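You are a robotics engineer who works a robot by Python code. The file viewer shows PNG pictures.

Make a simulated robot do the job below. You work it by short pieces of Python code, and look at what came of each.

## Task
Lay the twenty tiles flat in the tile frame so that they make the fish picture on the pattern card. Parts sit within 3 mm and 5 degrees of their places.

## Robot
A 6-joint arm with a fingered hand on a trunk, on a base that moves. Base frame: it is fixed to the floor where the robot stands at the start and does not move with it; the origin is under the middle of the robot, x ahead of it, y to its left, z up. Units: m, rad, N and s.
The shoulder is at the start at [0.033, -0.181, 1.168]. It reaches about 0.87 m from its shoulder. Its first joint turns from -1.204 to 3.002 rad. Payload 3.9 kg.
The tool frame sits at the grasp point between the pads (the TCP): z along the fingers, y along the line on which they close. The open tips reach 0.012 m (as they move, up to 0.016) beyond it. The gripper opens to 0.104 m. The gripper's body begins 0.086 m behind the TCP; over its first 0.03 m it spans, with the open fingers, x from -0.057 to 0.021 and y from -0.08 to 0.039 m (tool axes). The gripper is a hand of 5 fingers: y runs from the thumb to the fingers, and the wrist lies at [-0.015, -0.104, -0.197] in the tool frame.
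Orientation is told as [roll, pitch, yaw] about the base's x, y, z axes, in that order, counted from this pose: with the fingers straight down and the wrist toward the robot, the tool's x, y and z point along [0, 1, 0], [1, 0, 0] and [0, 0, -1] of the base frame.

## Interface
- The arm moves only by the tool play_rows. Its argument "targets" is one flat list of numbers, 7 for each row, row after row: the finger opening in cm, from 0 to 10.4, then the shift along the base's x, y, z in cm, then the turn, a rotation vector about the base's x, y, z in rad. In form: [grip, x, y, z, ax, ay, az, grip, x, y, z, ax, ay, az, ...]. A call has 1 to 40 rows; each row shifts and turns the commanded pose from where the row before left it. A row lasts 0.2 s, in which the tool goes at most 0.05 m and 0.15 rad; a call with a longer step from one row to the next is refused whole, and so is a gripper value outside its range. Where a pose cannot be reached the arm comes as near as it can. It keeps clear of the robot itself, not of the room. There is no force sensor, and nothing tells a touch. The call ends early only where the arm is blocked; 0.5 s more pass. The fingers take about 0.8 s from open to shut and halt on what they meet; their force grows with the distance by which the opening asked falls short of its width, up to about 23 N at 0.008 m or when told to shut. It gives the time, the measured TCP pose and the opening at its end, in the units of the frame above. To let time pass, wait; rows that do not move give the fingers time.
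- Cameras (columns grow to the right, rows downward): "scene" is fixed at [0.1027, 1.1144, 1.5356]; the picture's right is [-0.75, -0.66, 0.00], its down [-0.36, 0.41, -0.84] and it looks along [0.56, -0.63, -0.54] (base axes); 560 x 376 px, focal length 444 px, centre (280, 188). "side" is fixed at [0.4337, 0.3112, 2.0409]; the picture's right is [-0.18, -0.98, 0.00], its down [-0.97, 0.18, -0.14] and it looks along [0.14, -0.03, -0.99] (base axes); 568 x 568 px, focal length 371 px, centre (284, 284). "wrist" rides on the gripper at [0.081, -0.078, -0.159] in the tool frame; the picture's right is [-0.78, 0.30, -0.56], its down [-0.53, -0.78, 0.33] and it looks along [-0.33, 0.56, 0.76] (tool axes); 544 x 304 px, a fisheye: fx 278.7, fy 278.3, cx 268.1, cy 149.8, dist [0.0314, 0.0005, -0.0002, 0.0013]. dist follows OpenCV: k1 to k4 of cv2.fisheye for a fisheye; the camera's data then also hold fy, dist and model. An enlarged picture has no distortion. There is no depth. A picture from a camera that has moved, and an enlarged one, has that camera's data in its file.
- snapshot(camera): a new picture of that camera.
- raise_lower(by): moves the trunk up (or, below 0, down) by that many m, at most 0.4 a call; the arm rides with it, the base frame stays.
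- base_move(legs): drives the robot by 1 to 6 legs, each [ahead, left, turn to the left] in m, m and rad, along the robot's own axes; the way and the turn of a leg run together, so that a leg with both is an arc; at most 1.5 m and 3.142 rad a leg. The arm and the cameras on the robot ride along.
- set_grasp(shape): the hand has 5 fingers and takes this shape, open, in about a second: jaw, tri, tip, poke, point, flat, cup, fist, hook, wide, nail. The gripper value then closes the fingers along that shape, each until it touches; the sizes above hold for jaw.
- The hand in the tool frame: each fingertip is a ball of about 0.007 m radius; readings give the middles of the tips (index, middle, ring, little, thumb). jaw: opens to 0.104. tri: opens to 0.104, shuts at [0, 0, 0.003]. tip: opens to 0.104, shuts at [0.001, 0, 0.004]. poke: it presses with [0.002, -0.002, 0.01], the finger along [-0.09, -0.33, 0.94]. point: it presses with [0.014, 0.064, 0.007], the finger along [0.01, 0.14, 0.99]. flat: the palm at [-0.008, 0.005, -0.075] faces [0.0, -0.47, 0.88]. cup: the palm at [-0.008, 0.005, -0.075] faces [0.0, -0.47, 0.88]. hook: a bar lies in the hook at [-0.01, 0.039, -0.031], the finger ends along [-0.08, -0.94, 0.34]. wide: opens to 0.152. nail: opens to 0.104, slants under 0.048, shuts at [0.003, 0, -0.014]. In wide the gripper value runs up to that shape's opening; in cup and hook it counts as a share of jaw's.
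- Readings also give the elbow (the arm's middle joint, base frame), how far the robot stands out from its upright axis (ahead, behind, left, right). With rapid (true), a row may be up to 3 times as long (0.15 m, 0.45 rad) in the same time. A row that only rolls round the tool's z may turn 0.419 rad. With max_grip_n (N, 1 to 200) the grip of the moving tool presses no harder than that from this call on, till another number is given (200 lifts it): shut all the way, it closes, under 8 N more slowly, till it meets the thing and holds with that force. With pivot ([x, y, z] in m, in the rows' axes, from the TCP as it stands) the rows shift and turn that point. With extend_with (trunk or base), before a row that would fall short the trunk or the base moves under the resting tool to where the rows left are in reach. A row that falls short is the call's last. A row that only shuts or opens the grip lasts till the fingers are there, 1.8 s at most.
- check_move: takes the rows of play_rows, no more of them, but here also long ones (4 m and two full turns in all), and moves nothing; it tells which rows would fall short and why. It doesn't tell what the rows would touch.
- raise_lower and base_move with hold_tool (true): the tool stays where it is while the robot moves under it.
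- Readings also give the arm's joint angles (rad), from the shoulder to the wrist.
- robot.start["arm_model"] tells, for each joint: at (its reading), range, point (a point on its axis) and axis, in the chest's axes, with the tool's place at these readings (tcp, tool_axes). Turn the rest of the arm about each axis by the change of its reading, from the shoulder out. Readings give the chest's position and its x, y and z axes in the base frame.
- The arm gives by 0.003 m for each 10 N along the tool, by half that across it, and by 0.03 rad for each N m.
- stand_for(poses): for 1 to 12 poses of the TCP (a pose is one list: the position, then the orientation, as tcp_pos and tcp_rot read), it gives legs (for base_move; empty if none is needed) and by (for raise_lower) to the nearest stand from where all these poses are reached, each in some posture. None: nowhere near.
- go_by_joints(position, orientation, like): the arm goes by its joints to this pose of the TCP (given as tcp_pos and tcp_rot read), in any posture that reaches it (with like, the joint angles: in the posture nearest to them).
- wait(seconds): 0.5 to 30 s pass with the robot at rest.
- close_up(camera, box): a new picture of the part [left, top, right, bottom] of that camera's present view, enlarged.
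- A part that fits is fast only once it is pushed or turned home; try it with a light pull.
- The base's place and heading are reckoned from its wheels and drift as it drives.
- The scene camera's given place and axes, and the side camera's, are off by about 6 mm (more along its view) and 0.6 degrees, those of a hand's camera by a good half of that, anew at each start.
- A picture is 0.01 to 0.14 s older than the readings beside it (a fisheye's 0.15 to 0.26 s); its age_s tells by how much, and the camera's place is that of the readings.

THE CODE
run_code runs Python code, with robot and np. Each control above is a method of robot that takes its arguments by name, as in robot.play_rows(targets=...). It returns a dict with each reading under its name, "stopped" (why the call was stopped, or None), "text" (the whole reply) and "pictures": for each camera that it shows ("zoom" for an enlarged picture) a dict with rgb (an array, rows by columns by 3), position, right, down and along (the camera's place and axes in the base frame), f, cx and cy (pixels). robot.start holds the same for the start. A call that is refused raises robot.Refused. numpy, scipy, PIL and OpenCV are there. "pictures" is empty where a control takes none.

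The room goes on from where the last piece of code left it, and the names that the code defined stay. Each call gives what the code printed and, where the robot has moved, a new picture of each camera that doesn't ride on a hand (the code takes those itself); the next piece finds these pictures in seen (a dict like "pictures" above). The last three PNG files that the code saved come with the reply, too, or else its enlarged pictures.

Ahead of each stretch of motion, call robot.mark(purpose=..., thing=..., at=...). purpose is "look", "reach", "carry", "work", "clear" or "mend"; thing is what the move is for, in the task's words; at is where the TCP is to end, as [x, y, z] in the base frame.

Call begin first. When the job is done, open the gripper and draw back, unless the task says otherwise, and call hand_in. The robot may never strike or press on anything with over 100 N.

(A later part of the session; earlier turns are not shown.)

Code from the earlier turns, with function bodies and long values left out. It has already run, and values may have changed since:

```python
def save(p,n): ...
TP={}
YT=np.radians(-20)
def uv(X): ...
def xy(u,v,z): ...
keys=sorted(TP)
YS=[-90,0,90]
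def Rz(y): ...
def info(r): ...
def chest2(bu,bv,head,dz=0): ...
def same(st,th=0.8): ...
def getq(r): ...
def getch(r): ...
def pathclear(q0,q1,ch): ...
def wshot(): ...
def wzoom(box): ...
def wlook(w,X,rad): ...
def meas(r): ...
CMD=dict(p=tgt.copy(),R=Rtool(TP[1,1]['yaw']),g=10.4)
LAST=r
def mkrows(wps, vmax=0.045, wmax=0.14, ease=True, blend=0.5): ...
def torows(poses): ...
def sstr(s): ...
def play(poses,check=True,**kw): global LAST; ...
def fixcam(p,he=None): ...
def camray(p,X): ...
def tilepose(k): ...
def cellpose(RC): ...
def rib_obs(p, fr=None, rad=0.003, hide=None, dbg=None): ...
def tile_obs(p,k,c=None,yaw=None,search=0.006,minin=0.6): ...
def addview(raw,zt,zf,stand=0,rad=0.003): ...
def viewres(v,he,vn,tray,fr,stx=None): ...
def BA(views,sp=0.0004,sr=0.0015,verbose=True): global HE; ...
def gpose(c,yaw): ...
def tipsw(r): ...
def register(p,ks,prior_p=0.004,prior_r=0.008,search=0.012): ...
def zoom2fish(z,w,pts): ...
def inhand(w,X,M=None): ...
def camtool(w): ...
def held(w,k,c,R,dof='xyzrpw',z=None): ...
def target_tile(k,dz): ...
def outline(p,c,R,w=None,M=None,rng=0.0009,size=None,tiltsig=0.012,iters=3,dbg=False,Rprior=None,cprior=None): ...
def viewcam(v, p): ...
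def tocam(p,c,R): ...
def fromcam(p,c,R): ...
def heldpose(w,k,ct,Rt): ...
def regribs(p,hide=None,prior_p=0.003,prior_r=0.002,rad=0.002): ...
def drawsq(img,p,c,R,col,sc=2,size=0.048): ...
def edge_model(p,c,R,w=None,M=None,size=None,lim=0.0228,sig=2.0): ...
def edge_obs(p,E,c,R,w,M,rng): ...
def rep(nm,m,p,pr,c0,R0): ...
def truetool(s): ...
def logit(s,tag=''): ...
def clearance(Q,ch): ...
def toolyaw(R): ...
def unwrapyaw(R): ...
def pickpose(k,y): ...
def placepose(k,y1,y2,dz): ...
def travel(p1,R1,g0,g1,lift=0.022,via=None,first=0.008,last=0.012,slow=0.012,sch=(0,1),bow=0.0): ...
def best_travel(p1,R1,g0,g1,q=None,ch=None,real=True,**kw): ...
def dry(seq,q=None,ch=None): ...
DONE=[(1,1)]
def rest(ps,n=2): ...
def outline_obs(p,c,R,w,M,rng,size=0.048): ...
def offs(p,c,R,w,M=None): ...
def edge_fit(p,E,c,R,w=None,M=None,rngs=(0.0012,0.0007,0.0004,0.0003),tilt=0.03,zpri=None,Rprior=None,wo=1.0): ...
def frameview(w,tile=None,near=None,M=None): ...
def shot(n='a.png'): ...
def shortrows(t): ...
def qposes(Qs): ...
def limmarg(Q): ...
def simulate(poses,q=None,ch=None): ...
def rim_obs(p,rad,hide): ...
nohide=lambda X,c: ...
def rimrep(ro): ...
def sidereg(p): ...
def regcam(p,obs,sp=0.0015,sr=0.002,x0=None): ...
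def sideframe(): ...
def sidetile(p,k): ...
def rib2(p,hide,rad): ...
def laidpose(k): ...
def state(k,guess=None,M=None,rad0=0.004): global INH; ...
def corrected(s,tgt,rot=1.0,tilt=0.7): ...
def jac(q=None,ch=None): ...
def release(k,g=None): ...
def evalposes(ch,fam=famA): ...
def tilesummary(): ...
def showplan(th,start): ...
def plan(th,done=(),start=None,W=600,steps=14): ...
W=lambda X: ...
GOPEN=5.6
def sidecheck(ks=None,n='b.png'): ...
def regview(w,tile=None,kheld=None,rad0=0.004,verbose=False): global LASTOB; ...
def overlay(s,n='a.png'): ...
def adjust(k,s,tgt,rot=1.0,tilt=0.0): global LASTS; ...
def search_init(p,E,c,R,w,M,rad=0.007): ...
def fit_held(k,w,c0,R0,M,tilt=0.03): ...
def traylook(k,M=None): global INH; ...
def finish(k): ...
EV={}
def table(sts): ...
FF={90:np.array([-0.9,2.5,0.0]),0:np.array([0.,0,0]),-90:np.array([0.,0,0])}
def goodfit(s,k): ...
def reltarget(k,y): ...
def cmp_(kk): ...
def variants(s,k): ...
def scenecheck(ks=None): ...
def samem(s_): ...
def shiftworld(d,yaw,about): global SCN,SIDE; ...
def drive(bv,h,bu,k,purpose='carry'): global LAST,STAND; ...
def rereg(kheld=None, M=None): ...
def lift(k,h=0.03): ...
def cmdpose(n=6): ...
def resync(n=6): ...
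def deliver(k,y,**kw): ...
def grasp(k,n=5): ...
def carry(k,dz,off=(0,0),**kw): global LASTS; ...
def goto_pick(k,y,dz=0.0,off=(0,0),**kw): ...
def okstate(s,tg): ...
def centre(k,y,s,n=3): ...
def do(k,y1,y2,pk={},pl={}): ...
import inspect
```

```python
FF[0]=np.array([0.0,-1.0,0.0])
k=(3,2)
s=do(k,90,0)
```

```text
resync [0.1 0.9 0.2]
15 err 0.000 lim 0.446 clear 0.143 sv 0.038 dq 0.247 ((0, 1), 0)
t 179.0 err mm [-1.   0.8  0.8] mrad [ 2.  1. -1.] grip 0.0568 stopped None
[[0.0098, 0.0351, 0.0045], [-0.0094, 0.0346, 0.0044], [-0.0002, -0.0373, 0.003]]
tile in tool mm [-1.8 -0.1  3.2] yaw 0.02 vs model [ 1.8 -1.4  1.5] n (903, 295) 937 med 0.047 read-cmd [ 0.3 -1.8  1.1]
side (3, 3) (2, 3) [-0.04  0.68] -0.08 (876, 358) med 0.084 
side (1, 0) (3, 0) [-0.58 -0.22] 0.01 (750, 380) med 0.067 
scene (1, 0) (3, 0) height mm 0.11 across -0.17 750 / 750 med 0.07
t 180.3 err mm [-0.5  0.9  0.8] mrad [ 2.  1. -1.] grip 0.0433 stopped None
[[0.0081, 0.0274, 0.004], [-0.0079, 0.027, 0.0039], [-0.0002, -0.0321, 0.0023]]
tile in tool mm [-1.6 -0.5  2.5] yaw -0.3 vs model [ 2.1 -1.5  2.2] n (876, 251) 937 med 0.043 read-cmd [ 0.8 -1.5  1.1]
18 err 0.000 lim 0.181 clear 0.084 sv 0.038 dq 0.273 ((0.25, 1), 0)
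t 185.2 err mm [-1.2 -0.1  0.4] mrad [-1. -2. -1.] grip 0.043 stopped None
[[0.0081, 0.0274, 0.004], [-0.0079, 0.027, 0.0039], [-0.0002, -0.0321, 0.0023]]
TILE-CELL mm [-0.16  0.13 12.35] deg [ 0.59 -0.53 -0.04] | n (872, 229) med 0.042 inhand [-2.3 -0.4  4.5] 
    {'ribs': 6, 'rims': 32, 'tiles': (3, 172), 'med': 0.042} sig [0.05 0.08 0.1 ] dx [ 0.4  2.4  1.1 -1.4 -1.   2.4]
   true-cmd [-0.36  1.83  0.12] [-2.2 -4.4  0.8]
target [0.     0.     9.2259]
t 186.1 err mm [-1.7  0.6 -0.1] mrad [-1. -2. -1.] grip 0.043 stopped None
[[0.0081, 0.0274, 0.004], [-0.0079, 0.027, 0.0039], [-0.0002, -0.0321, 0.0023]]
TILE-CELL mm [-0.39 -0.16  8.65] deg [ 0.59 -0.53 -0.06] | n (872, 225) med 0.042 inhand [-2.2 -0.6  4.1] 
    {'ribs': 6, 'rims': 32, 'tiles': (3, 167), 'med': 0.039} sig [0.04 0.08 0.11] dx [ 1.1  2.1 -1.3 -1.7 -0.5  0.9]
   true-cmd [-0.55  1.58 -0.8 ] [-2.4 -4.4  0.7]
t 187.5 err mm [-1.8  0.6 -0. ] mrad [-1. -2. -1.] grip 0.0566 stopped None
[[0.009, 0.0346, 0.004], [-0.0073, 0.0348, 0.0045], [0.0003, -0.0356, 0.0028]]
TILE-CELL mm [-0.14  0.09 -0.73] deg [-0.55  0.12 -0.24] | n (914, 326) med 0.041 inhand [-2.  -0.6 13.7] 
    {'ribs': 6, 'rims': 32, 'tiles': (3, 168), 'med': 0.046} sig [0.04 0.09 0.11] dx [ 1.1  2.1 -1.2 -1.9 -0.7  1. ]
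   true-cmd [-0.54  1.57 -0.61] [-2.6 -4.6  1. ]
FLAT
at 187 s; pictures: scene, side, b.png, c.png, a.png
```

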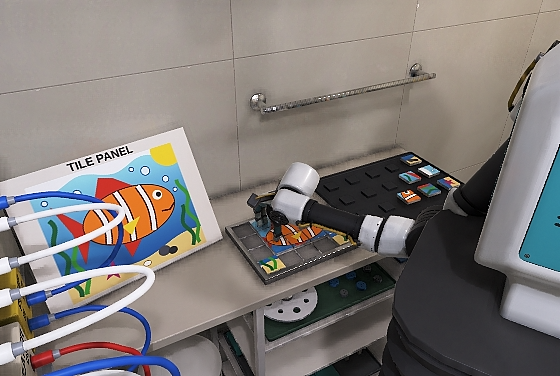

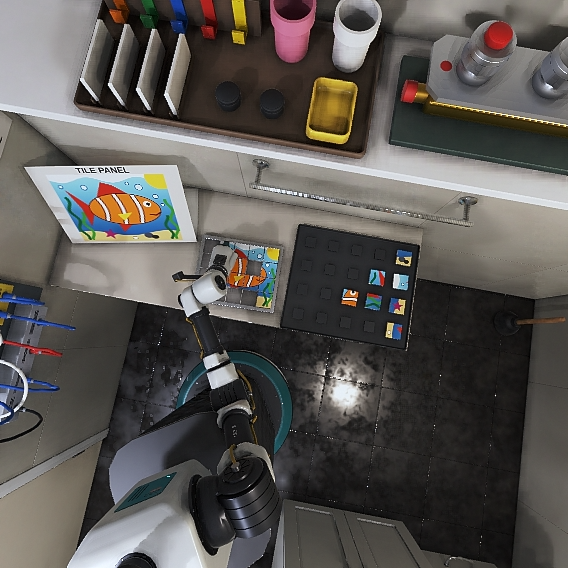

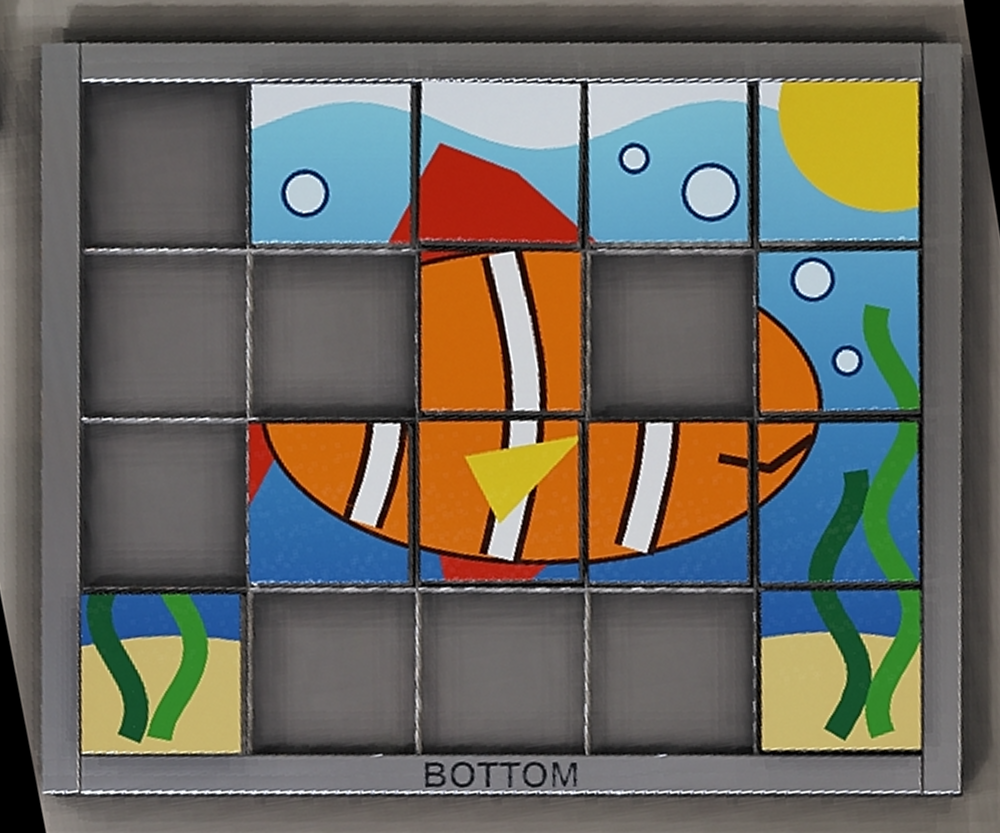

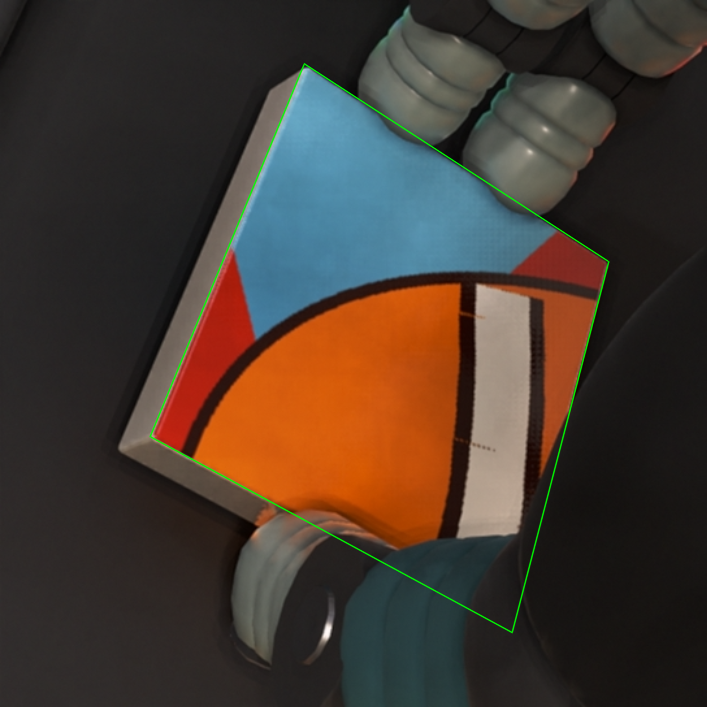

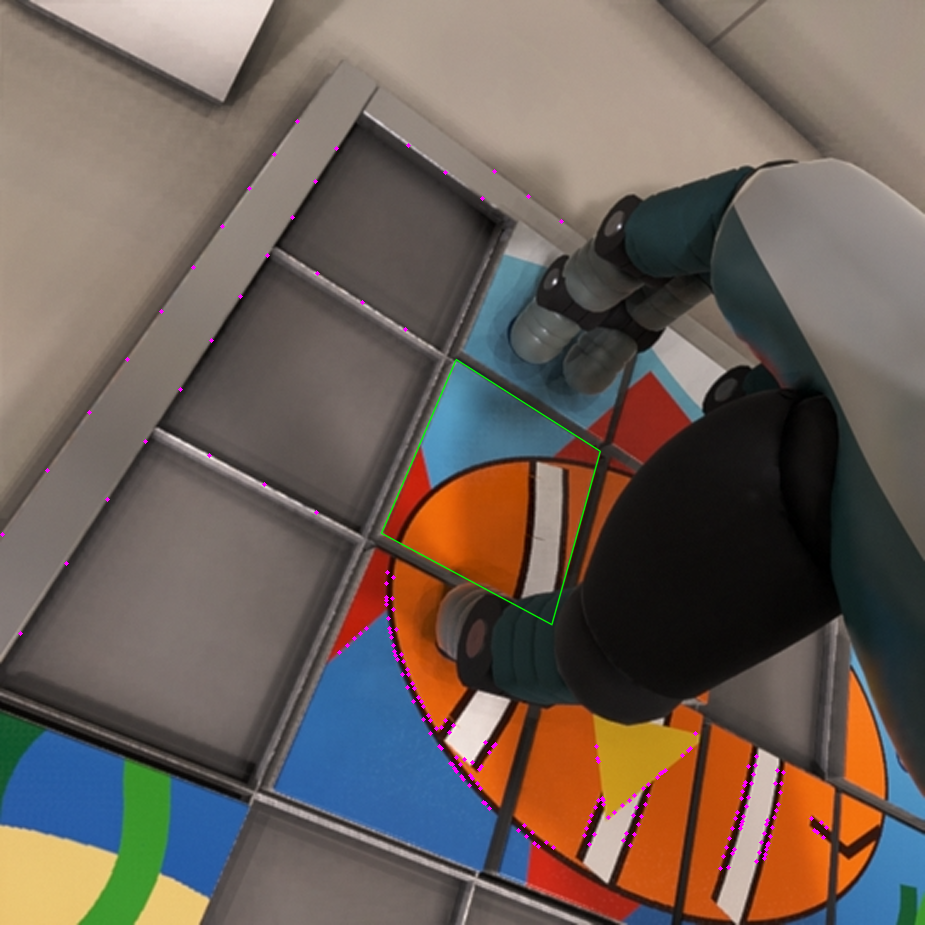

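```python
FF[-90]=np.array([0.0,-1.0,0.0])
k=(2,2)
s=do(k,0,-90)
```

```text
resync [-0.7 -0.3 -0.2]
14 err 0.000 lim 0.192 clear 0.084 sv 0.039 dq 0.203 ((0, 1), 0)
t 191.3 err mm [0.2 1.4 0.2] mrad [-2. -5.  2.] grip 0.0567 stopped None
[[0.009, 0.0346, 0.004], [-0.0073, 0.0348, 0.0045], [0.0003, -0.0356, 0.0028]]
tile in tool mm [-2.   0.8  3.6] yaw -0.22 vs model [ 0.4 -0.2 -0.3] n (1032, 302) 1033 med 0.044 read-cmd [-0.9  1.5 -0.4]
side (3, 2) (1, 1) [-0.51  0.47] -0.16 (936, 377) med 0.082 
scene (3, 2) (1, 1) height mm 0.10 across -0.11 937 / 937 med 0.07
t 192.5 err mm [0.2 1.7 0.4] mrad [-1. -3. -0.] grip 0.0437 stopped None
[[0.0088, 0.0288, 0.0044], [-0.0085, 0.0289, 0.0043], [-0.0003, -0.0308, 0.0038]]
tile in tool mm [-3.4 -0.1  4. ] yaw -0.45 vs model [-0.5 -1.3 -0.6] n (1024, 236) 1033 med 0.043 read-cmd [-1.   1.8 -0.2]
17 err 0.000 lim 0.281 clear 0.082 sv 0.035 dq 0.217 ((0.25, 1), 0.04)
t 197.2 err mm [ 0.4  0.3 -0.2] mrad [-2.  1.  4.] grip 0.0426 stopped None
[[0.0085, 0.0275, 0.0041], [-0.0079, 0.0275, 0.0044], [-0.0003, -0.0308, 0.0038]]
TILE-CELL mm [ 1.71  0.79 11.27] deg [-0.3  -1.    1.51] | n (982, 209) med 0.050 inhand [-3.8  0.4  4.6] 
    {'ribs': 2, 'rims': 26, 'tiles': (5, 284), 'med': 0.044} sig [0.05 0.04 0.09] dx [ 1.1  1.5 -0.8 -1.1  1.2 -0.5]
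   true-cmd [ 2.16  2.29 -0.82] [-4.8  2.5  6.3]
target [0.     0.     9.0667]
t 198.2 err mm [-0.2  1.2 -0.1] mrad [-1.  4.  6.] grip 0.0426 stopped None
[[0.0085, 0.0275, 0.0041], [-0.0079, 0.0275, 0.0044], [-0.0003, -0.0308, 0.0038]]
TILE-CELL mm [ 0.43 -0.21 10.27] deg [-0.32 -0.71 -1.33] | n (1026, 209) med 0.047 inhand [-3.2  0.2  4.4] 
    {'ribs': 2, 'rims': 27, 'tiles': (5, 279), 'med': 0.04} sig [0.05 0.04 0.09] dx [ 1.4  0.1  2.1 -1.9  0.7 -1. ]
   true-cmd [1.9  1.93 0.2 ] [-4.8  4.3  5.9]
t 199.1 err mm [-0.1 -0.6  0.9] mrad [-0.  6.  1.] grip 0.0426 stopped None
[[0.0085, 0.0275, 0.0041], [-0.0079, 0.0275, 0.0044], [-0.0003, -0.0308, 0.0038]]
TILE-CELL mm [-0.35 -0.01  9.45] deg [-0.06 -0.76  0.88] | n (987, 203) med 0.050 inhand [-3.5  0.2  4.1] 
    {'ribs': 2, 'rims': 26, 'tiles': (5, 278), 'med': 0.043} sig [0.05 0.04 0.09] dx [ 1.   0.5 -0.2 -2.2 -1.1 -0.3]
   true-cmd [1.96 1.81 0.17] [-4.6  6.8  0.9]
t 199.8 err mm [ 0.  -0.1  0.5] mrad [3. 5. 6.] grip 0.0427 stopped None
[[0.0085, 0.0275, 0.0041], [-0.0079, 0.0275, 0.0044], [-0.0003, -0.0308, 0.0038]]
TILE-CELL mm [0.02 0.39 8.94] deg [ 0.05 -0.73  0.19] | n (994, 202) med 0.049 inhand [-3.5  0.2  4.1] 
    {'ribs': 2, 'rims': 27, 'tiles': (5, 276), 'med': 0.051} sig [0.05 0.04 0.09] dx [ 1.1  0.4  0.1 -1.4  0.3  0.7]
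   true-cmd [ 1.92  2.25 -0.26] [-3.2  7.1  7.9]
t 201.2 err mm [ 0.   0.5 -2. ] mrad [1. 4. 6.] grip 0.056 stopped None
[[0.0085, 0.0344, 0.0045], [-0.0078, 0.0351, 0.0039], [-0.0003, -0.0374, 0.0026]]
TILE-CELL mm [ 0.5  -0.2  -0.15] deg [ 0.02 -0.06 -0.34] | n (947, 308) med 0.046 inhand [-3.   0.4 12.8] 
    {'ribs': 2, 'rims': 28, 'tiles': (5, 281), 'med': 0.043} sig [0.05 0.04 0.09] dx [ 2.6  1.3  1.2 -0.7  0.4  1.8]
   true-cmd [ 1.97  2.12 -0.67] [-1.9  7.7  7.1]
FLAT
at 201 s; pictures: scene, side, b.png, c.png, a.png
```

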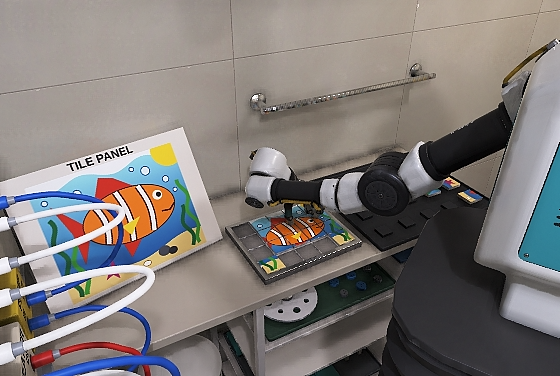

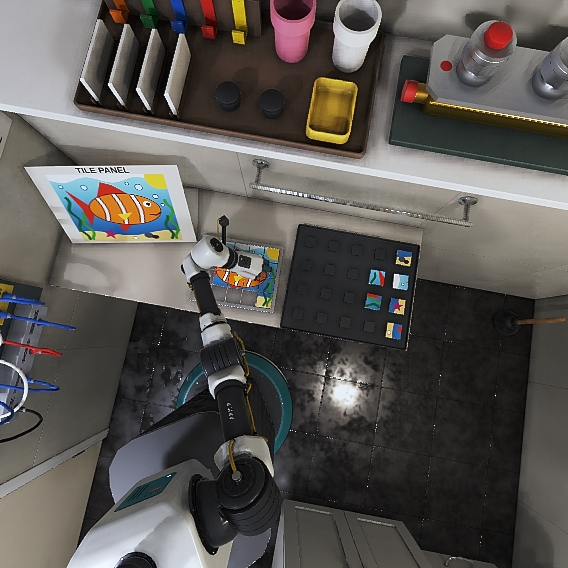

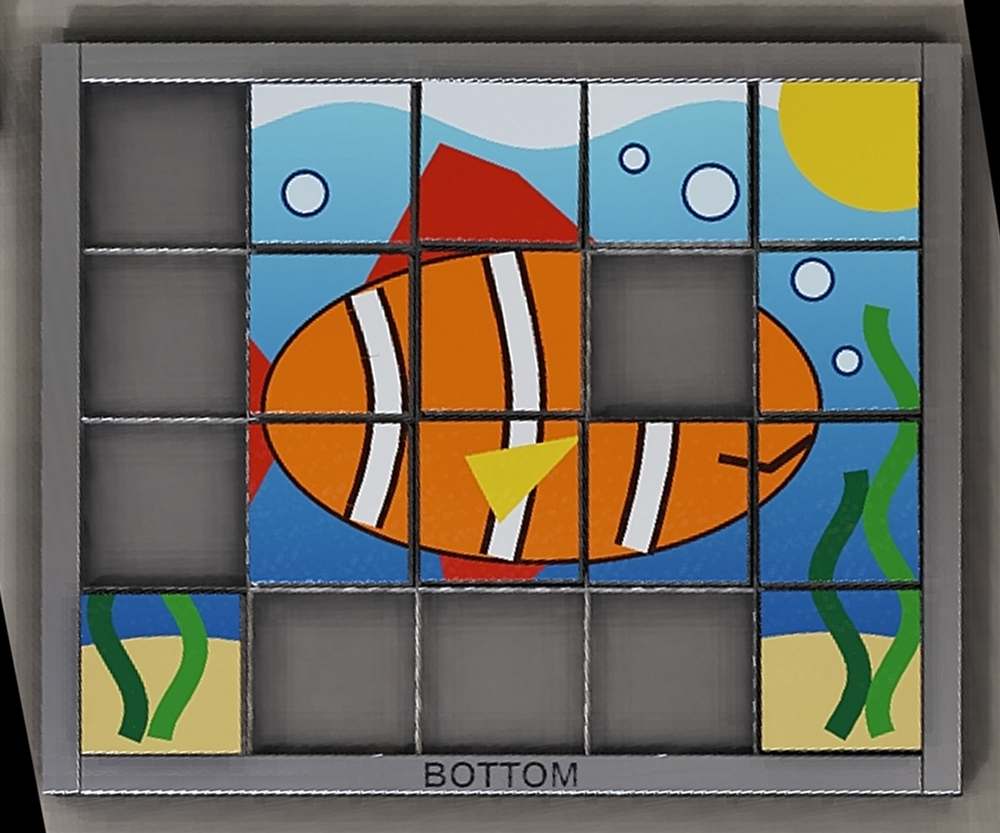

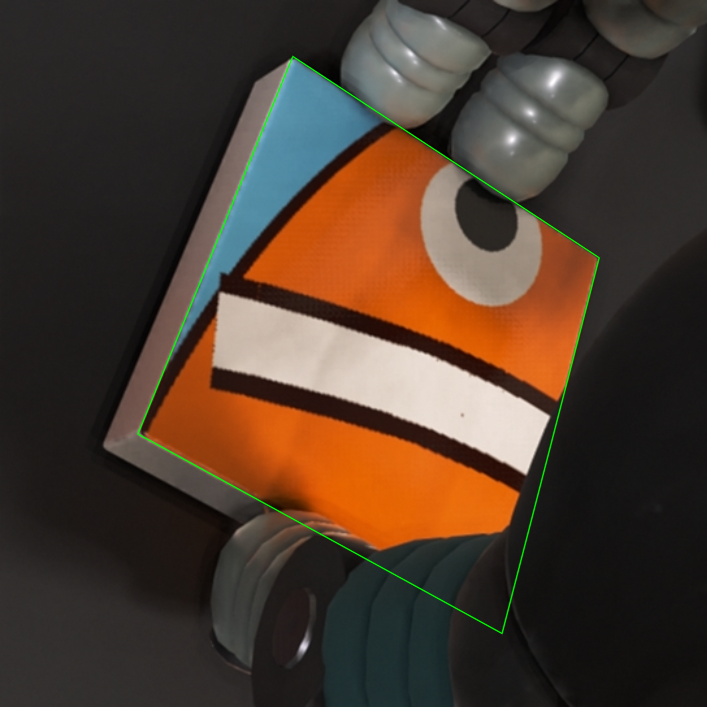

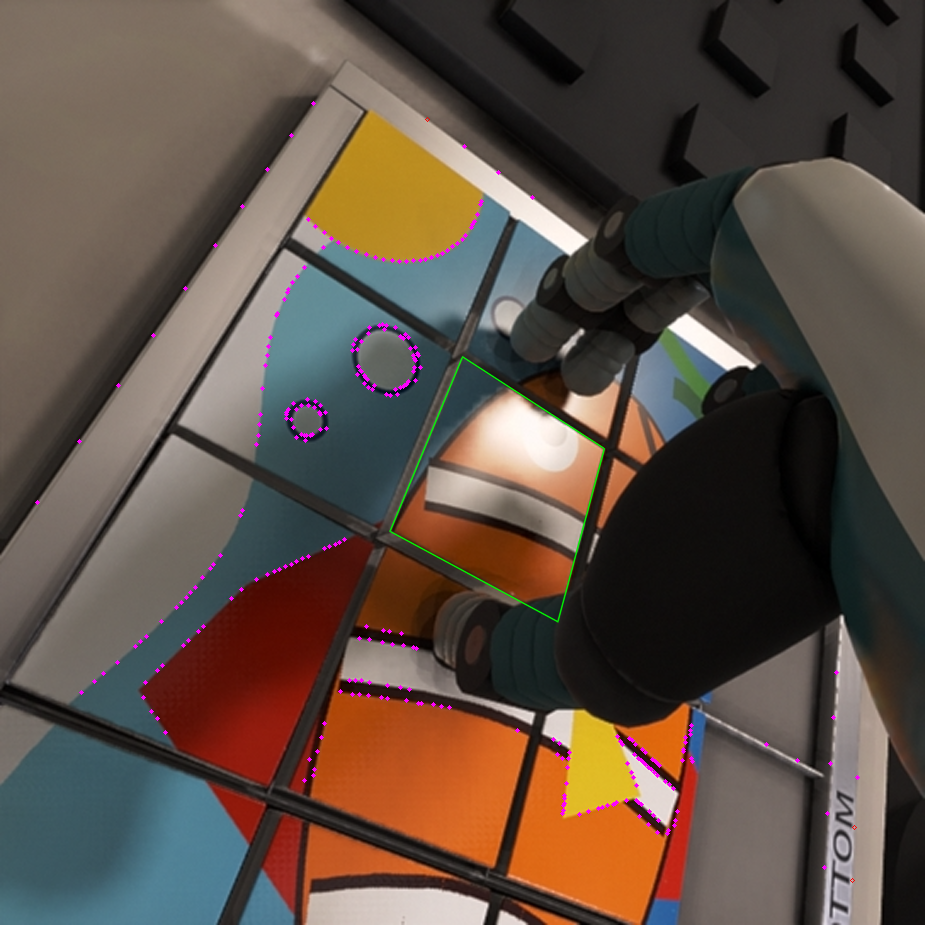

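```python
print(YS)
for kk in [(1,4),(0,4),(1,3),(2,3),(2,4),(3,4)]: print(kk,np.round(uv(tilepose(kk)[0]),3),np.round(uv(cellpose(TP[kk]['cell'])[0]),3))
print({a:LAST[a] for a in LAST if a not in('text','pictures')})
import time
t0=time.time()
iC=keys.index((1,4)); iA=keys.index((0,4)); y90=list(YS).index(90); y0=list(YS).index(0); ym=list(YS).index(-90)
res=[]
for bu in (0.022,0.0):
  for bv in (0.43,0.45,0.47,0.49):
    row=[]
    for h in (40,43,46,49,52,55):
        e=evalposes(chest2(bu,bv,np.radians(h))); EV[(bv,h,bu)]=e
        row.append('%4.1f/%4.1f/%4.1f'%(max(e[0][iC,y90],-1),max(e[1][iC,y0],-1),max(e[0][iA,ym],-1)))
    print(bu,bv,' | '.join(row))
print(time.time()-t0)
```

```text
[-90, 0, 90]
(1, 4) [0.548 0.087 0.824] [0.56  0.728 0.816]
(0, 4) [0.63  0.086 0.824] [0.41  0.573 0.816]
(1, 3) [0.549 0.166 0.824] [0.509 0.727 0.816]
(2, 3) [0.467 0.166 0.824] [0.458 0.726 0.816]
(2, 4) [0.466 0.087 0.824] [0.408 0.675 0.816]
(3, 4) [0.384 0.088 0.824] [0.409 0.624 0.816]
{'stopped': None, 'time': 201.2, 'tcp_pos': [0.6781, 0.3632, 0.8321], 'tcp_rot': [-0.005, -0.029, -1.908], 'grip_width': 0.056, 'shape': 'tri', 'fingertips': [[0.0085, 0.0344, 0.0045], [-0.0078, 0.0351, 0.0039], [-0.0242, -0.0069, -0.0574], [-0.0358, -0.0081, -0.0618], [-0.0003, -0.0374, 0.0026]], 'joint angles': [0.679, -0.005, 0.0, 0.635, -0.576, -1.684, 2.145], 'elbow': [0.4027, 0.4675, 1.1038], "joints allow a turn about the tool's z of": [0.175, -3.665], 'trunk travel left (down, up)': [-0.445, 0.013], 'robot x, y, heading': [0.1326, 0.5917, 0.191], 'stands out': [0.586, 0.308, 0.284, 0.392], 'chest position': [0.1034, 0.5902, 1.3405], 'chest axes': [[0.9818, 0.1901, -0.0022], [-0.1901, 0.9818, 0.0021], [0.0026, -0.0016, 1.0]]}
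0.022 0.43  1.5/-1.0/ 2.0 |  1.4/-0.6/ 2.0 |  0.4/-0.1/ 2.0 | -1.0/ 1.0/ 1.9 | -1.0/ 2.1/ 1.3 | -1.0/ 3.3/-1.0
0.022 0.45  1.5/-1.0/ 2.0 |  1.4/-0.7/ 2.0 |  1.4/-0.1/ 2.0 | -1.0/ 1.0/ 1.7 | -1.0/ 2.2/ 1.1 | -1.0/ 3.4/-1.0
0.022 0.47  1.2/-1.0/ 2.0 |  1.2/-0.8/ 2.0 |  1.2/-0.1/ 2.0 |  1.0/ 1.1/ 1.6 | -1.0/ 2.4/ 1.0 | -1.0/ 3.7/-1.0
0.022 0.49  0.7/-1.0/ 2.0 |  0.6/-0.7/ 2.0 |  0.6/ 0.1/ 1.9 |  0.4/ 1.4/ 1.5 | -1.0/ 2.7/ 0.9 | -1.0/ 4.1/-1.0
0.0 0.43  1.5/-0.2/ 2.0 |  1.5/ 0.6/ 2.0 |  1.4/ 1.5/ 2.0 |  1.4/ 2.6/ 2.0 | -1.0/ 3.5/ 1.7 | -1.0/ 3.8/ 1.3
0.0 0.45  1.1/-0.6/ 2.0 |  1.1/ 0.5/ 2.0 |  1.1/ 1.5/ 2.0 |  1.1/ 2.7/ 2.0 |  1.0/ 3.8/ 1.6 | -1.0/ 4.1/ 1.2
0.0 0.47  0.3/-0.1/ 2.0 |  0.4/ 0.5/ 2.0 |  0.3/ 1.6/ 2.0 | -1.0/ 2.8/ 1.8 | -1.0/ 4.0/ 1.5 | -1.0/ 4.1/ 1.1
0.0 0.49 -1.0/-0.1/ 2.0 | -1.0/ 0.6/ 2.0 | -1.0/ 1.8/ 2.0 | -1.0/ 3.0/ 1.8 | -1.0/ 4.1/ 1.5 | -1.0/ 4.1/ 1.1
5.3193464279174805
at 201 s; pictures: none, as the robot has not moved
```

```python
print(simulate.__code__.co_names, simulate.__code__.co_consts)
import dis
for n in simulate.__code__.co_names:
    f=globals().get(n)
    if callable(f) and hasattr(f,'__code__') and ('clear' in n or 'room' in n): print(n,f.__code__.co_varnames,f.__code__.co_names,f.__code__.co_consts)
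S3=(0.43,47,0.0); EV[S3]=evalposes(chest2(S3[2],S3[0],np.radians(S3[1])))
table([S3,(0.65,30,-0.08),(0.72,30,-0.08)])
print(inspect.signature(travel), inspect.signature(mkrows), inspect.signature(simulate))
```

```text
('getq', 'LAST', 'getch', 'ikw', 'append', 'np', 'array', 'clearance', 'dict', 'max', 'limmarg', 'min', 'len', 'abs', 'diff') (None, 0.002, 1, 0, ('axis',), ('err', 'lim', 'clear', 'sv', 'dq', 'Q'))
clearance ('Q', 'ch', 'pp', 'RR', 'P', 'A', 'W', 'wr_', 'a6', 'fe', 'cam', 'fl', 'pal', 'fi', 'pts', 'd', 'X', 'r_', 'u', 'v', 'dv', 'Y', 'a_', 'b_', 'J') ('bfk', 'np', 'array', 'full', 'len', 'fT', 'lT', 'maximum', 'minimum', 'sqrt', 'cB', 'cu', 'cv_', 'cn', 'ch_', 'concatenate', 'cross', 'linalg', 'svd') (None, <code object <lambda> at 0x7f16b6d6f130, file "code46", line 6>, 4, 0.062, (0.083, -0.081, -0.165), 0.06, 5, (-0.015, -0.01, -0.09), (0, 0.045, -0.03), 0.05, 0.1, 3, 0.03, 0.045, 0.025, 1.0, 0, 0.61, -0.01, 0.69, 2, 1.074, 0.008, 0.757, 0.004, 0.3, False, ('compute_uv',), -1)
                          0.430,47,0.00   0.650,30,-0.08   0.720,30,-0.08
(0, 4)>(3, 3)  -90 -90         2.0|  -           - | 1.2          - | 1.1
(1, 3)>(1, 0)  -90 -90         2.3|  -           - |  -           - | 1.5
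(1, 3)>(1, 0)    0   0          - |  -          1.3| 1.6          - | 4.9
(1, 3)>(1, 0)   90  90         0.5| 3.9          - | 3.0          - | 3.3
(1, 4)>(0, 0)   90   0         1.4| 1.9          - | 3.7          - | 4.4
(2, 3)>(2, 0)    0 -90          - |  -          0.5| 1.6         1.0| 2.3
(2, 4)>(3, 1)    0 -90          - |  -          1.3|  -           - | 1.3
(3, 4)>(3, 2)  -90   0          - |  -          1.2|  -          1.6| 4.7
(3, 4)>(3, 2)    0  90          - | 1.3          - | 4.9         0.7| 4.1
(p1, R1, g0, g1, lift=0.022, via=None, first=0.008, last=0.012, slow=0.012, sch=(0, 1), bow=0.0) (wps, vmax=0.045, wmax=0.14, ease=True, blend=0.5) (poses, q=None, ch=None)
at 201 s; pictures: none, as the robot has not moved
```

```python
def relpose(p,R,S):
    # pose (p,R) as it is to be after driving to stand S -> the same arm posture at the present stand
    bx,by,bh=LAST['robot x, y, heading']; B=xy(S[2],S[0],0); Rm=Rz(bh-(YT+np.radians(S[1])))
    return np.array([bx,by,0])+Rm@(p-B),Rm@R
def sweep(q,S,S0=None):
    bx,by,bh=LAST['robot x, y, heading']; u0,v0=uv([bx,by,0])[:2]; h0=np.degrees(bh-YT)
    if S0 is not None: v0,h0,u0=S0
    out=[]
    for a in np.linspace(0,1,6):
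        ch=chest2(u0+(S[2]-u0)*a,v0+(S[0]-v0)*a,np.radians(h0+(S[1]-h0)*a)); c=clearance(q[None],ch)
        out.append(np.round(np.ravel(c[0] if isinstance(c,tuple) else c)[0],3))
    return out
k=(1,4)
pH,RH=pickpose(k,90); pH=pH+[0,0,0.045]
p1,R1=relpose(pH,RH,S3); print(np.round(uv(p1),3))
ps,s_,o=best_travel(p1,R1,CMD['g'],GOPEN,lift=0.001,last=0.0002); print(len(ps),sstr(s_),o)
for p_,R_,g_ in ps: print(np.round(uv(p_),3),round(np.degrees(toolyaw(R_)-YT)),end=' ; ')
q1=s_['Q'][-1]; print(np.round(q1,2)); print(sweep(q1,S3))
keep=dict(CMD); CMD.update(p=pH,R=RH)
try: dry([((1,4),90,0)],q=q1,ch=chest2(S3[2],S3[0],np.radians(S3[1])))
finally: CMD.update(keep)
```

```text
[0.354 0.12  0.872]
31 err 0.000 lim 0.090 clear 0.079 sv 0.030 dq 0.254 ((0, 0.5), 0.08)
[0.513 0.573 0.838] -90 ; [0.514 0.569 0.858] -90 ; [0.516 0.561 0.869] -85 ; [0.517 0.552 0.871] -77 ; [0.519 0.544 0.873] -69 ; [0.521 0.534 0.873] -61 ; [0.522 0.523 0.873] -54 ; [0.524 0.513 0.873] -46 ; [0.526 0.502 0.873] -38 ; [0.527 0.492 0.873] -30 ; [0.528 0.481 0.873] -23 ; [0.529 0.47  0.873] -15 ; [0.53  0.46  0.873] -7 ; [0.53  0.449 0.873] 1 ; [0.53  0.438 0.873] 9 ; [0.529 0.428 0.873] 16 ; [0.529 0.417 0.873] 24 ; [0.528 0.406 0.873] 32 ; [0.526 0.396 0.873] 40 ; [0.524 0.385 0.873] 47 ; [0.522 0.375 0.873] 55 ; [0.519 0.364 0.873] 63 ; [0.515 0.353 0.873] 71 ; [0.507 0.332 0.873] 76 ; [0.488 0.292 0.873] 76 ; [0.466 0.255 0.873] 76 ; [0.44  0.22  0.873] 76 ; [0.412 0.186 0.873] 76 ; [0.384 0.153 0.873] 76 ; [0.359 0.126 0.871] 76 ; [0.354 0.12  0.872] 76 ; [-0.78  1.38  0.86  2.77 -1.15 -2.13]
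[np.float64(0.245), np.float64(0.198), np.float64(0.154), np.float64(0.111), np.float64(0.07), np.float64(0.032)]
Traceback (most recent call last):
  File "code112", line 20, in <module>
    try: dry([((1,4),90,0)],q=q1,ch=chest2(S3[2],S3[0],np.radians(S3[1])))
         ~~~^^^^^^^^^^^^^^^^^^^^^^^^^^^^^^^^^^^^^^^^^^^^^^^^^^^^^^^^^^^^^^
  File "code47", line 40, in dry
    ps,s,o=best_travel(p,R,6,6,q,ch,real=False); q=s['Q'][-1]
           ~~~~~~~~~~~^^^^^^^^^^^^^^^^^^^^^^^^^
  File "code47", line 34, in best_travel
    raise Exception('no path')
Exception: no path
at 201 s; pictures: scene, side
```

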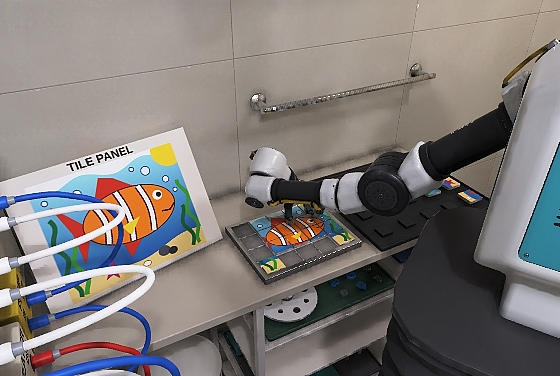

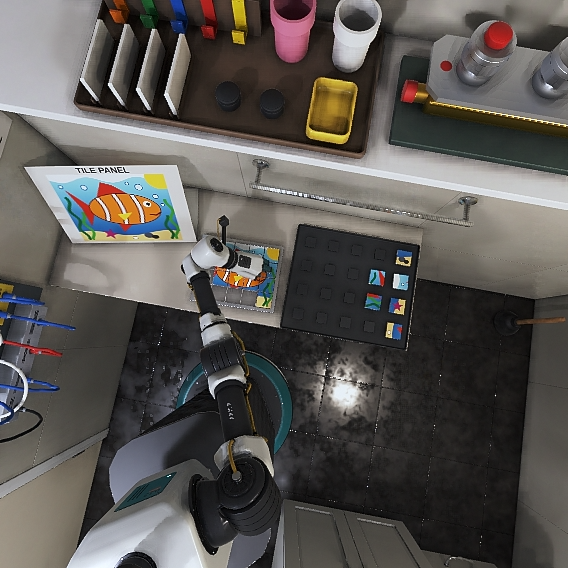

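```python
def dry2(steps,q,ch,start):
    keep=dict(CMD); CMD.update(p=start[0],R=start[1])
    try:
        for nm,(p,R),kw in steps:
            ps,s,o=best_travel(p,R,6,6,q,ch,real=False,**kw); q=s['Q'][-1]
            print(nm,len(ps),sstr(s),np.round(q,2),o); CMD.update(p=p,R=R)
    except Exception as e: print(nm,e)
    finally: CMD.update(keep)
    return q
DIRECT=dict(lift=0.001,first=0.0002)
for S3 in [(0.43,47,0.0),(0.43,45,0.0),(0.42,46,-0.01),(0.40,44,-0.02)]:
    print(S3)
    pH,RH=pickpose(k,90); pH=pH+[0,0,0.03]
    p1,R1=relpose(pH,RH,S3); ch3=chest2(S3[2],S3[0],np.radians(S3[1]))
    q1=dry2([('pre',(p1,R1),dict(lift=0.012,last=0.0002))],getq(LAST),None,(CMD['p'],CMD['R'])); print(sweep(q1,S3))
    pA,RA=pickpose((0,4),-90)
    q2=dry2([('pickC',pickpose(k,90),DIRECT),('placeC',placepose(k,90,0,0.006),{}),('pickA',(pA,RA),{}),('liftA',(pA+[0,0,0.03],RA),dict(lift=0.001,last=0.0002))],q1,ch3,(pH,RH))
    print(sweep(q2,(0.65,30,-0.08),S3))
```

```text
(0.43, 47, 0.0)
pre 31 err 0.000 lim 0.208 clear 0.079 sv 0.032 dq 0.255 [-0.64  1.31  0.83  2.61 -1.18 -2.09] ((0, 0.5), 0.08)
[np.float64(0.246), np.float64(0.199), np.float64(0.155), np.float64(0.111), np.float64(0.07), np.float64(0.031)]
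pickC 4 err 0.000 lim 0.190 clear 0.036 sv 0.034 dq 0.142 [-0.5   1.2   0.79  2.43 -1.19 -2.06] ((0, 1), 0)
placeC 23 err 0.000 lim 0.149 clear 0.024 sv 0.035 dq 0.249 [ 0.58 -0.16  0.76 -0.76 -1.01  1.17] ((0.5, 1), 0.04)
pickA 19 err 0.000 lim 0.151 clear 0.012 sv 0.060 dq 0.136 [-0.13  0.87  1.11  0.39 -1.51  2.18] ((0, 1), 0)
liftA 4 err 0.000 lim 0.442 clear 0.012 sv 0.055 dq 0.070 [-0.23  0.97  1.25  0.51 -1.56  2.24] ((0, 1), 0)
[np.float64(0.012), np.float64(0.016), np.float64(0.03), np.float64(0.058), np.float64(0.094), np.float64(0.133)]
(0.43, 45, 0.0)
pre 30 err 0.000 lim 0.244 clear 0.079 sv 0.033 dq 0.272 [-0.55  1.29  0.85  2.5  -1.18 -2.03] ((0, 0.5), 0.04)
[np.float64(0.229), np.float64(0.188), np.float64(0.147), np.float64(0.108), np.float64(0.07), np.float64(0.034)]
pickC 4 err 0.000 lim 0.305 clear 0.040 sv 0.034 dq 0.132 [-0.42  1.19  0.8   2.33 -1.2  -2.01] ((0, 1), 0)
placeC 20 err 0.000 lim 0.099 clear 0.014 sv 0.035 dq 0.280 [ 0.61 -0.19  0.7  -0.79 -0.98  1.19] ((0.25, 1), 0.08)
pickA 19 err 0.000 lim 0.109 clear 0.011 sv 0.063 dq 0.121 [-0.04  0.82  1.07  0.31 -1.52  2.12] ((0, 1), 0.04)
liftA 4 err 0.000 lim 0.413 clear 0.012 sv 0.060 dq 0.070 [-0.13  0.91  1.21  0.41 -1.59  2.17] ((0, 1), 0)
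[np.float64(0.012), np.float64(0.015), np.float64(0.027), np.float64(0.052), np.float64(0.083), np.float64(0.118)]
(0.42, 46, -0.01)
pre 30 err 0.000 lim 0.245 clear 0.079 sv 0.033 dq 0.271 [-0.53  1.28  0.84  2.48 -1.19 -2.01] ((0, 0.5), 0.04)
[np.float64(0.227), np.float64(0.186), np.float64(0.146), np.float64(0.107), np.float64(0.07), np.float64(0.035)]
pickC 4 err 0.000 lim 0.324 clear 0.041 sv 0.034 dq 0.130 [-0.4   1.18  0.79  2.32 -1.2  -2.  ] ((0, 1), 0)
placeC 20 err 0.000 lim 0.197 clear 0.014 sv 0.034 dq 0.274 [ 0.67 -0.17  0.61 -0.79 -0.96  1.23] ((0.25, 1), 0.08)
pickA 19 err 0.000 lim 0.181 clear 0.012 sv 0.061 dq 0.154 [-0.    0.82  1.03  0.29 -1.52  2.11] ((0, 1), 0)
liftA 4 err 0.000 lim 0.411 clear 0.012 sv 0.059 dq 0.072 [-0.09  0.9   1.17  0.4  -1.6   2.16] ((0, 1), 0)
[np.float64(0.012), np.float64(0.015), np.float64(0.026), np.float64(0.049), np.float64(0.079), np.float64(0.114)]
(0.4, 44, -0.02)
pre 29 err 0.000 lim 0.241 clear 0.080 sv 0.036 dq 0.287 [-0.39  1.25  0.9   2.31 -1.18 -1.9 ] ((0, 0.5), 0)
[np.float64(0.201), np.float64(0.167), np.float64(0.134), np.float64(0.102), np.float64(0.072), np.float64(0.042)]
pickC 4 err 0.000 lim 0.511 clear 0.048 sv 0.036 dq 0.110 [-0.28  1.15  0.85  2.16 -1.2  -1.9 ] ((0, 1), 0)
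placeC 19 err 0.000 lim 0.069 clear 0.024 sv 0.008 dq 0.349 [ 0.92 -0.18  0.1  -0.93 -0.79  1.47] ((0.25, 1), 0)
pickA 19 err 0.000 lim 0.169 clear 0.012 sv 0.018 dq 0.303 [ 0.17  0.73  0.92  0.14 -1.53  2.04] ((0, 1), 0)
liftA 4 err 0.000 lim 0.381 clear 0.012 sv 0.060 dq 0.074 [ 0.1   0.79  1.07  0.22 -1.63  2.06] ((0, 1), 0)
[np.float64(0.012), np.float64(0.015), np.float64(0.021), np.float64(0.037), np.float64(0.059), np.float64(0.087)]
at 201 s; pictures: none, as the robot has not moved
```

```python
for bu in (0.022,0.0,-0.02,-0.04):
  print('bu',bu)
  for bv in (0.44,0.47,0.50,0.53):
    row=[]
    for h in (36,40,44,48,52):
        S=(bv,h,bu)
        if S not in EV: EV[S]=evalposes(chest2(bu,bv,np.radians(h)))
        e=EV[S]
        row.append('%4.1f/%4.1f/%4.1f'%(max(e[0][iC,y90],-1),max(e[1][iC,y0],-1),max(e[0][iA,y0],-1)))
    print(bv,' | '.join(row))
z=robot.close_up(camera='side',box=[180,200,280,300])['pictures']['zoom']
save(z['rgb'],'a.png')
z2=robot.close_up(camera='scene',box=[230,130,330,230])['pictures']['zoom']
save(z2['rgb'],'b.png')
```

```text
bu 0.022
0.44  1.7/-1.0/ 1.5 |  1.5/-1.0/ 0.5 |  1.4/-0.3/-1.0 | -1.0/ 0.6/-1.0 | -1.0/ 2.1/-1.0
0.47  1.2/-1.0/ 1.1 |  1.2/-1.0/-1.0 |  1.2/-0.4/-1.0 |  1.2/ 0.7/-1.0 | -1.0/ 2.4/-1.0
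0.5 -1.0/-1.0/ 0.9 | -1.0/-1.0/-1.0 | -1.0/-0.2/-1.0 | -1.0/ 1.1/-1.0 | -1.0/ 3.0/-1.0
0.53 -1.0/-1.0/ 0.8 | -1.0/-1.0/-1.0 | -1.0/ 0.0/-1.0 | -1.0/ 1.9/-1.0 | -1.0/ 3.9/-1.0
bu 0.0
0.44  1.3/-0.6/ 1.9 |  1.3/-0.4/ 1.1 |  1.3/ 0.8/-1.0 |  1.3/ 2.3/-1.0 |  0.3/ 3.7/-1.0
0.47 -1.0/-1.0/ 1.6 |  0.3/-0.1/ 0.8 |  0.4/ 0.9/-1.0 |  0.1/ 2.4/-1.0 | -1.0/ 4.0/-1.0
0.5 -1.0/-1.0/ 1.3 | -1.0/-0.0/ 0.7 | -1.0/ 1.1/-1.0 | -1.0/ 2.8/-1.0 | -1.0/ 4.1/-1.0
0.53 -1.0/-1.0/ 1.2 | -1.0/-0.0/ 0.6 | -1.0/ 1.7/-1.0 | -1.0/ 3.4/-1.0 | -1.0/ 4.1/-1.0
bu -0.02
0.44 -1.0/ 0.2/ 2.1 |  0.6/ 1.3/ 1.5 |  0.7/ 2.4/ 0.7 |  0.7/ 3.0/-1.0 |  0.5/ 3.4/-1.0
0.47 -1.0/-0.3/ 1.8 | -1.0/ 0.9/ 1.2 | -1.0/ 2.3/ 0.6 | -1.0/ 3.6/-1.0 | -1.0/ 4.0/-1.0
0.5 -1.0/-0.3/ 1.6 | -1.0/ 1.1/ 1.0 | -1.0/ 2.6/ 0.5 | -1.0/ 4.1/-1.0 | -1.0/ 4.1/-1.0
0.53 -1.0/-0.0/ 1.4 | -1.0/ 1.5/ 0.9 | -1.0/ 3.1/ 0.4 | -1.0/ 4.1/-1.0 | -1.0/ 4.1/-1.0
bu -0.04
0.44 -1.0/-1.0/ 2.2 | -1.0/ 0.8/ 1.7 | -1.0/ 1.8/ 1.1 | -1.0/ 2.5/ 0.5 | -1.0/ 3.0/-1.0
0.47 -1.0/ 1.4/ 1.9 | -1.0/ 2.3/ 1.5 | -1.0/ 2.8/ 0.9 | -1.0/ 3.3/ 0.4 | -1.0/ 3.6/-1.0
0.5 -1.0/ 1.2/ 1.6 | -1.0/ 2.5/ 1.3 | -1.0/ 3.5/ 0.8 | -1.0/ 3.8/ 0.4 | -1.0/ 4.1/-1.0
0.53 -1.0/ 1.4/ 1.3 | -1.0/ 3.0/ 1.1 | -1.0/ 4.0/ 0.8 | -1.0/ 4.1/ 0.4 | -1.0/ 4.1/ 0.8
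at 201 s; pictures: a.png, b.png
```

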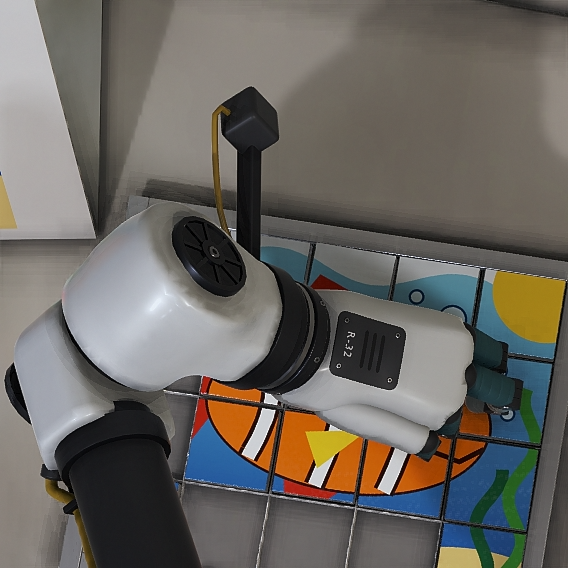

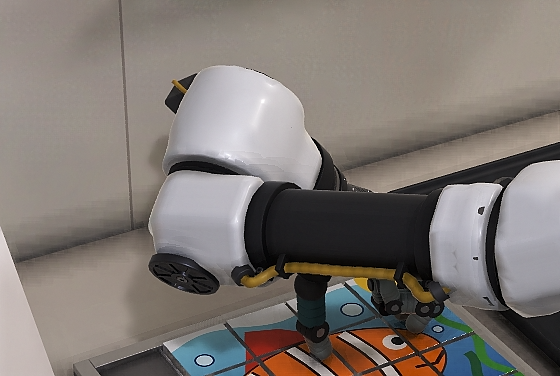

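```python
for bu in (0.0,-0.01,-0.02,-0.03):
  print('bu',bu)
  for bv in (0.385,0.40,0.415,0.43):
    row=[]
    for h in (39,41,43,45):
        S=(bv,h,bu)
        if S not in EV: EV[S]=evalposes(chest2(bu,bv,np.radians(h)))
        e=EV[S]
        row.append('%4.1f/%4.1f/%4.1f'%(max(e[0][iC,y90],-1),max(e[1][iC,y0],-1),max(e[0][iA,y0],-1)))
    print(bv,' | '.join(row))
```

```text
bu 0.0
0.385  1.8/-1.0/ 2.0 |  1.7/-1.0/ 1.5 |  1.5/-1.0/ 1.0 |  1.4/ 0.6/ 0.4
0.4  1.8/-1.0/ 1.8 |  1.6/ 0.5/ 1.3 |  1.5/ 1.2/ 0.8 |  1.4/ 1.7/ 0.3
0.415  1.7/-0.2/ 1.6 |  1.6/ 0.4/ 1.1 |  1.5/ 0.9/ 0.6 |  1.4/ 1.4/-1.0
0.43  1.5/-0.5/ 1.4 |  1.5/ 0.0/ 0.9 |  1.5/ 0.6/ 0.5 |  1.4/ 1.2/-1.0
bu -0.01
0.385  1.8/-1.0/ 2.2 |  1.7/-1.0/ 1.7 |  1.6/-1.0/ 1.3 |  1.5/-1.0/ 0.8
0.4  1.7/-1.0/ 1.9 |  1.7/-1.0/ 1.5 |  1.6/ 0.5/ 1.1 |  1.5/ 1.3/ 0.6
0.415  1.5/ 0.3/ 1.8 |  1.5/ 1.1/ 1.3 |  1.5/ 1.6/ 0.9 |  1.5/ 2.0/ 0.4
0.43  1.3/ 0.4/ 1.6 |  1.3/ 0.9/ 1.2 |  1.3/ 1.4/ 0.8 |  1.3/ 2.0/ 0.3
bu -0.02
0.385  1.7/-1.0/ 2.3 |  1.7/-1.0/ 1.9 |  1.6/-1.0/ 1.5 |  1.6/-1.0/ 1.0
0.4  1.5/-1.0/ 2.1 |  1.5/-1.0/ 1.7 |  1.5/-1.0/ 1.3 |  1.5/ 0.6/ 0.9
0.415  1.3/-1.0/ 1.9 |  1.3/ 0.4/ 1.5 |  1.3/ 1.2/ 1.1 |  1.3/ 1.7/ 0.7
0.43  0.9/ 1.1/ 1.7 |  1.0/ 1.6/ 1.4 |  1.0/ 2.0/ 1.0 |  1.0/ 2.3/ 0.6
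bu -0.03
0.385  1.5/-1.0/ 2.4 |  1.5/-1.0/ 2.1 |  1.5/-1.0/ 1.7 |  1.5/-1.0/ 1.3
0.4  1.3/-1.0/ 2.2 |  1.3/-1.0/ 1.9 |  1.3/-1.0/ 1.5 |  1.3/-1.0/ 1.1
0.415  0.9/-1.0/ 2.0 |  1.0/-1.0/ 1.7 |  1.0/ 0.4/ 1.3 |  1.0/ 1.2/ 1.0
0.43 -1.0/-1.0/ 1.9 |  0.3/ 1.1/ 1.5 |  0.5/ 1.6/ 1.2 |  0.5/ 2.0/ 0.8
at 201 s; pictures: none, as the robot has not moved
```

```python
for S3 in [(0.424,41.5,-0.016),(0.42,42,-0.012),(0.425,42.5,-0.016)]:
    print(S3)
    pH,RH=pickpose(k,90); pH=pH+[0,0,0.03]
    p1,R1=relpose(pH,RH,S3); ch3=chest2(S3[2],S3[0],np.radians(S3[1]))
    q1=dry2([('pre',(p1,R1),dict(lift=0.012,last=0.0002))],getq(LAST),None,(CMD['p'],CMD['R'])); print(sweep(q1,S3))
    pA,RA=pickpose((0,4),0)
    q2=dry2([('pickC',pickpose(k,90),DIRECT),('placeC',placepose(k,90,0,0.006),{}),('pickA',(pA,RA),{}),('liftA',(pA+[0,0,0.03],RA),dict(lift=0.001,last=0.0002))],q1,ch3,(pH,RH))
    print(sweep(q2,(0.65,30,-0.08),S3))
```

```text
(0.424, 41.5, -0.016)
pre 30 err 0.000 lim 0.243 clear 0.080 sv 0.032 dq 0.271 [-0.22  1.19  0.81  2.15 -1.3  -1.91] ((0, 0.5), 0)
[np.float64(0.187), np.float64(0.157), np.float64(0.127), np.float64(0.098), np.float64(0.069), np.float64(0.042)]
pickC 4 err 0.000 lim 0.665 clear 0.046 sv 0.029 dq 0.102 [-0.11  1.1   0.73  2.02 -1.31 -1.94] ((0, 1), 0)
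placeC 19 err 0.000 lim 0.116 clear 0.024 sv 0.030 dq 0.281 [ 0.76 -0.21  0.43 -0.85 -0.88  1.28] ((0.25, 1), 0.04)
pickA 19 err 0.000 lim 0.115 clear 0.025 sv 0.036 dq 0.248 [-0.55  1.05  1.29  0.46 -0.38  1.08] ((0, 1), 0)
liftA 4 err 0.000 lim 0.399 clear 0.057 sv 0.025 dq 0.200 [-0.75  1.21  1.36  0.33 -0.31  1.43] ((0, 1), 0)
[np.float64(0.057), np.float64(0.084), np.float64(0.112), np.float64(0.141), np.float64(0.171), np.float64(0.2)]
(0.42, 42, -0.012)
pre 30 err 0.000 lim 0.243 clear 0.080 sv 0.034 dq 0.274 [-0.31  1.22  0.86  2.23 -1.24 -1.91] ((0, 0.5), 0)
[np.float64(0.195), np.float64(0.163), np.float64(0.131), np.float64(0.1), np.float64(0.071), np.float64(0.042)]
pickC 4 err 0.000 lim 0.587 clear 0.047 sv 0.033 dq 0.105 [-0.2   1.13  0.79  2.09 -1.26 -1.92] ((0, 1), 0)
placeC 19 err 0.000 lim 0.106 clear 0.024 sv 0.034 dq 0.279 [ 0.75 -0.22  0.44 -0.86 -0.89  1.28] ((0.25, 1), 0.04)
pickA 19 err 0.000 lim 0.123 clear 0.025 sv 0.034 dq 0.213 [-0.59  1.06  1.3   0.41 -0.37  1.17] ((0.7, 1), 0.04)
liftA 4 err 0.000 lim 0.335 clear 0.057 sv 0.020 dq 0.242 [-0.82  1.24  1.36  0.22 -0.29  1.6 ] ((0, 1), 0)
[np.float64(0.057), np.float64(0.085), np.float64(0.115), np.float64(0.145), np.float64(0.177), np.float64(0.206)]
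(0.425, 42.5, -0.016)
pre 30 err 0.000 lim 0.243 clear 0.080 sv 0.031 dq 0.283 [-0.27  1.21  0.8   2.2  -1.28 -1.93] ((0, 0.5), 0)
[np.float64(0.195), np.float64(0.162), np.float64(0.13), np.float64(0.099), np.float64(0.069), np.float64(0.041)]
pickC 4 err 0.000 lim 0.608 clear 0.045 sv 0.028 dq 0.107 [-0.15  1.11  0.72  2.06 -1.31 -1.95] ((0, 1), 0)
placeC 19 err 0.000 lim 0.107 clear 0.024 sv 0.030 dq 0.341 [ 0.73 -0.2   0.48 -0.83 -0.9   1.26] ((0.25, 1), 0)
pickA 19 err 0.000 lim 0.153 clear 0.025 sv 0.032 dq 0.204 [-0.6   1.07  1.28  0.43 -0.35  1.16] ((0.7, 1), 0.04)
liftA 4 err 0.000 lim 0.324 clear 0.057 sv 0.019 dq 0.256 [-0.83  1.24  1.34  0.22 -0.26  1.61] ((0, 1), 0)
[np.float64(0.057), np.float64(0.085), np.float64(0.115), np.float64(0.146), np.float64(0.178), np.float64(0.207)]
at 201 s; pictures: none, as the robot has not moved
```

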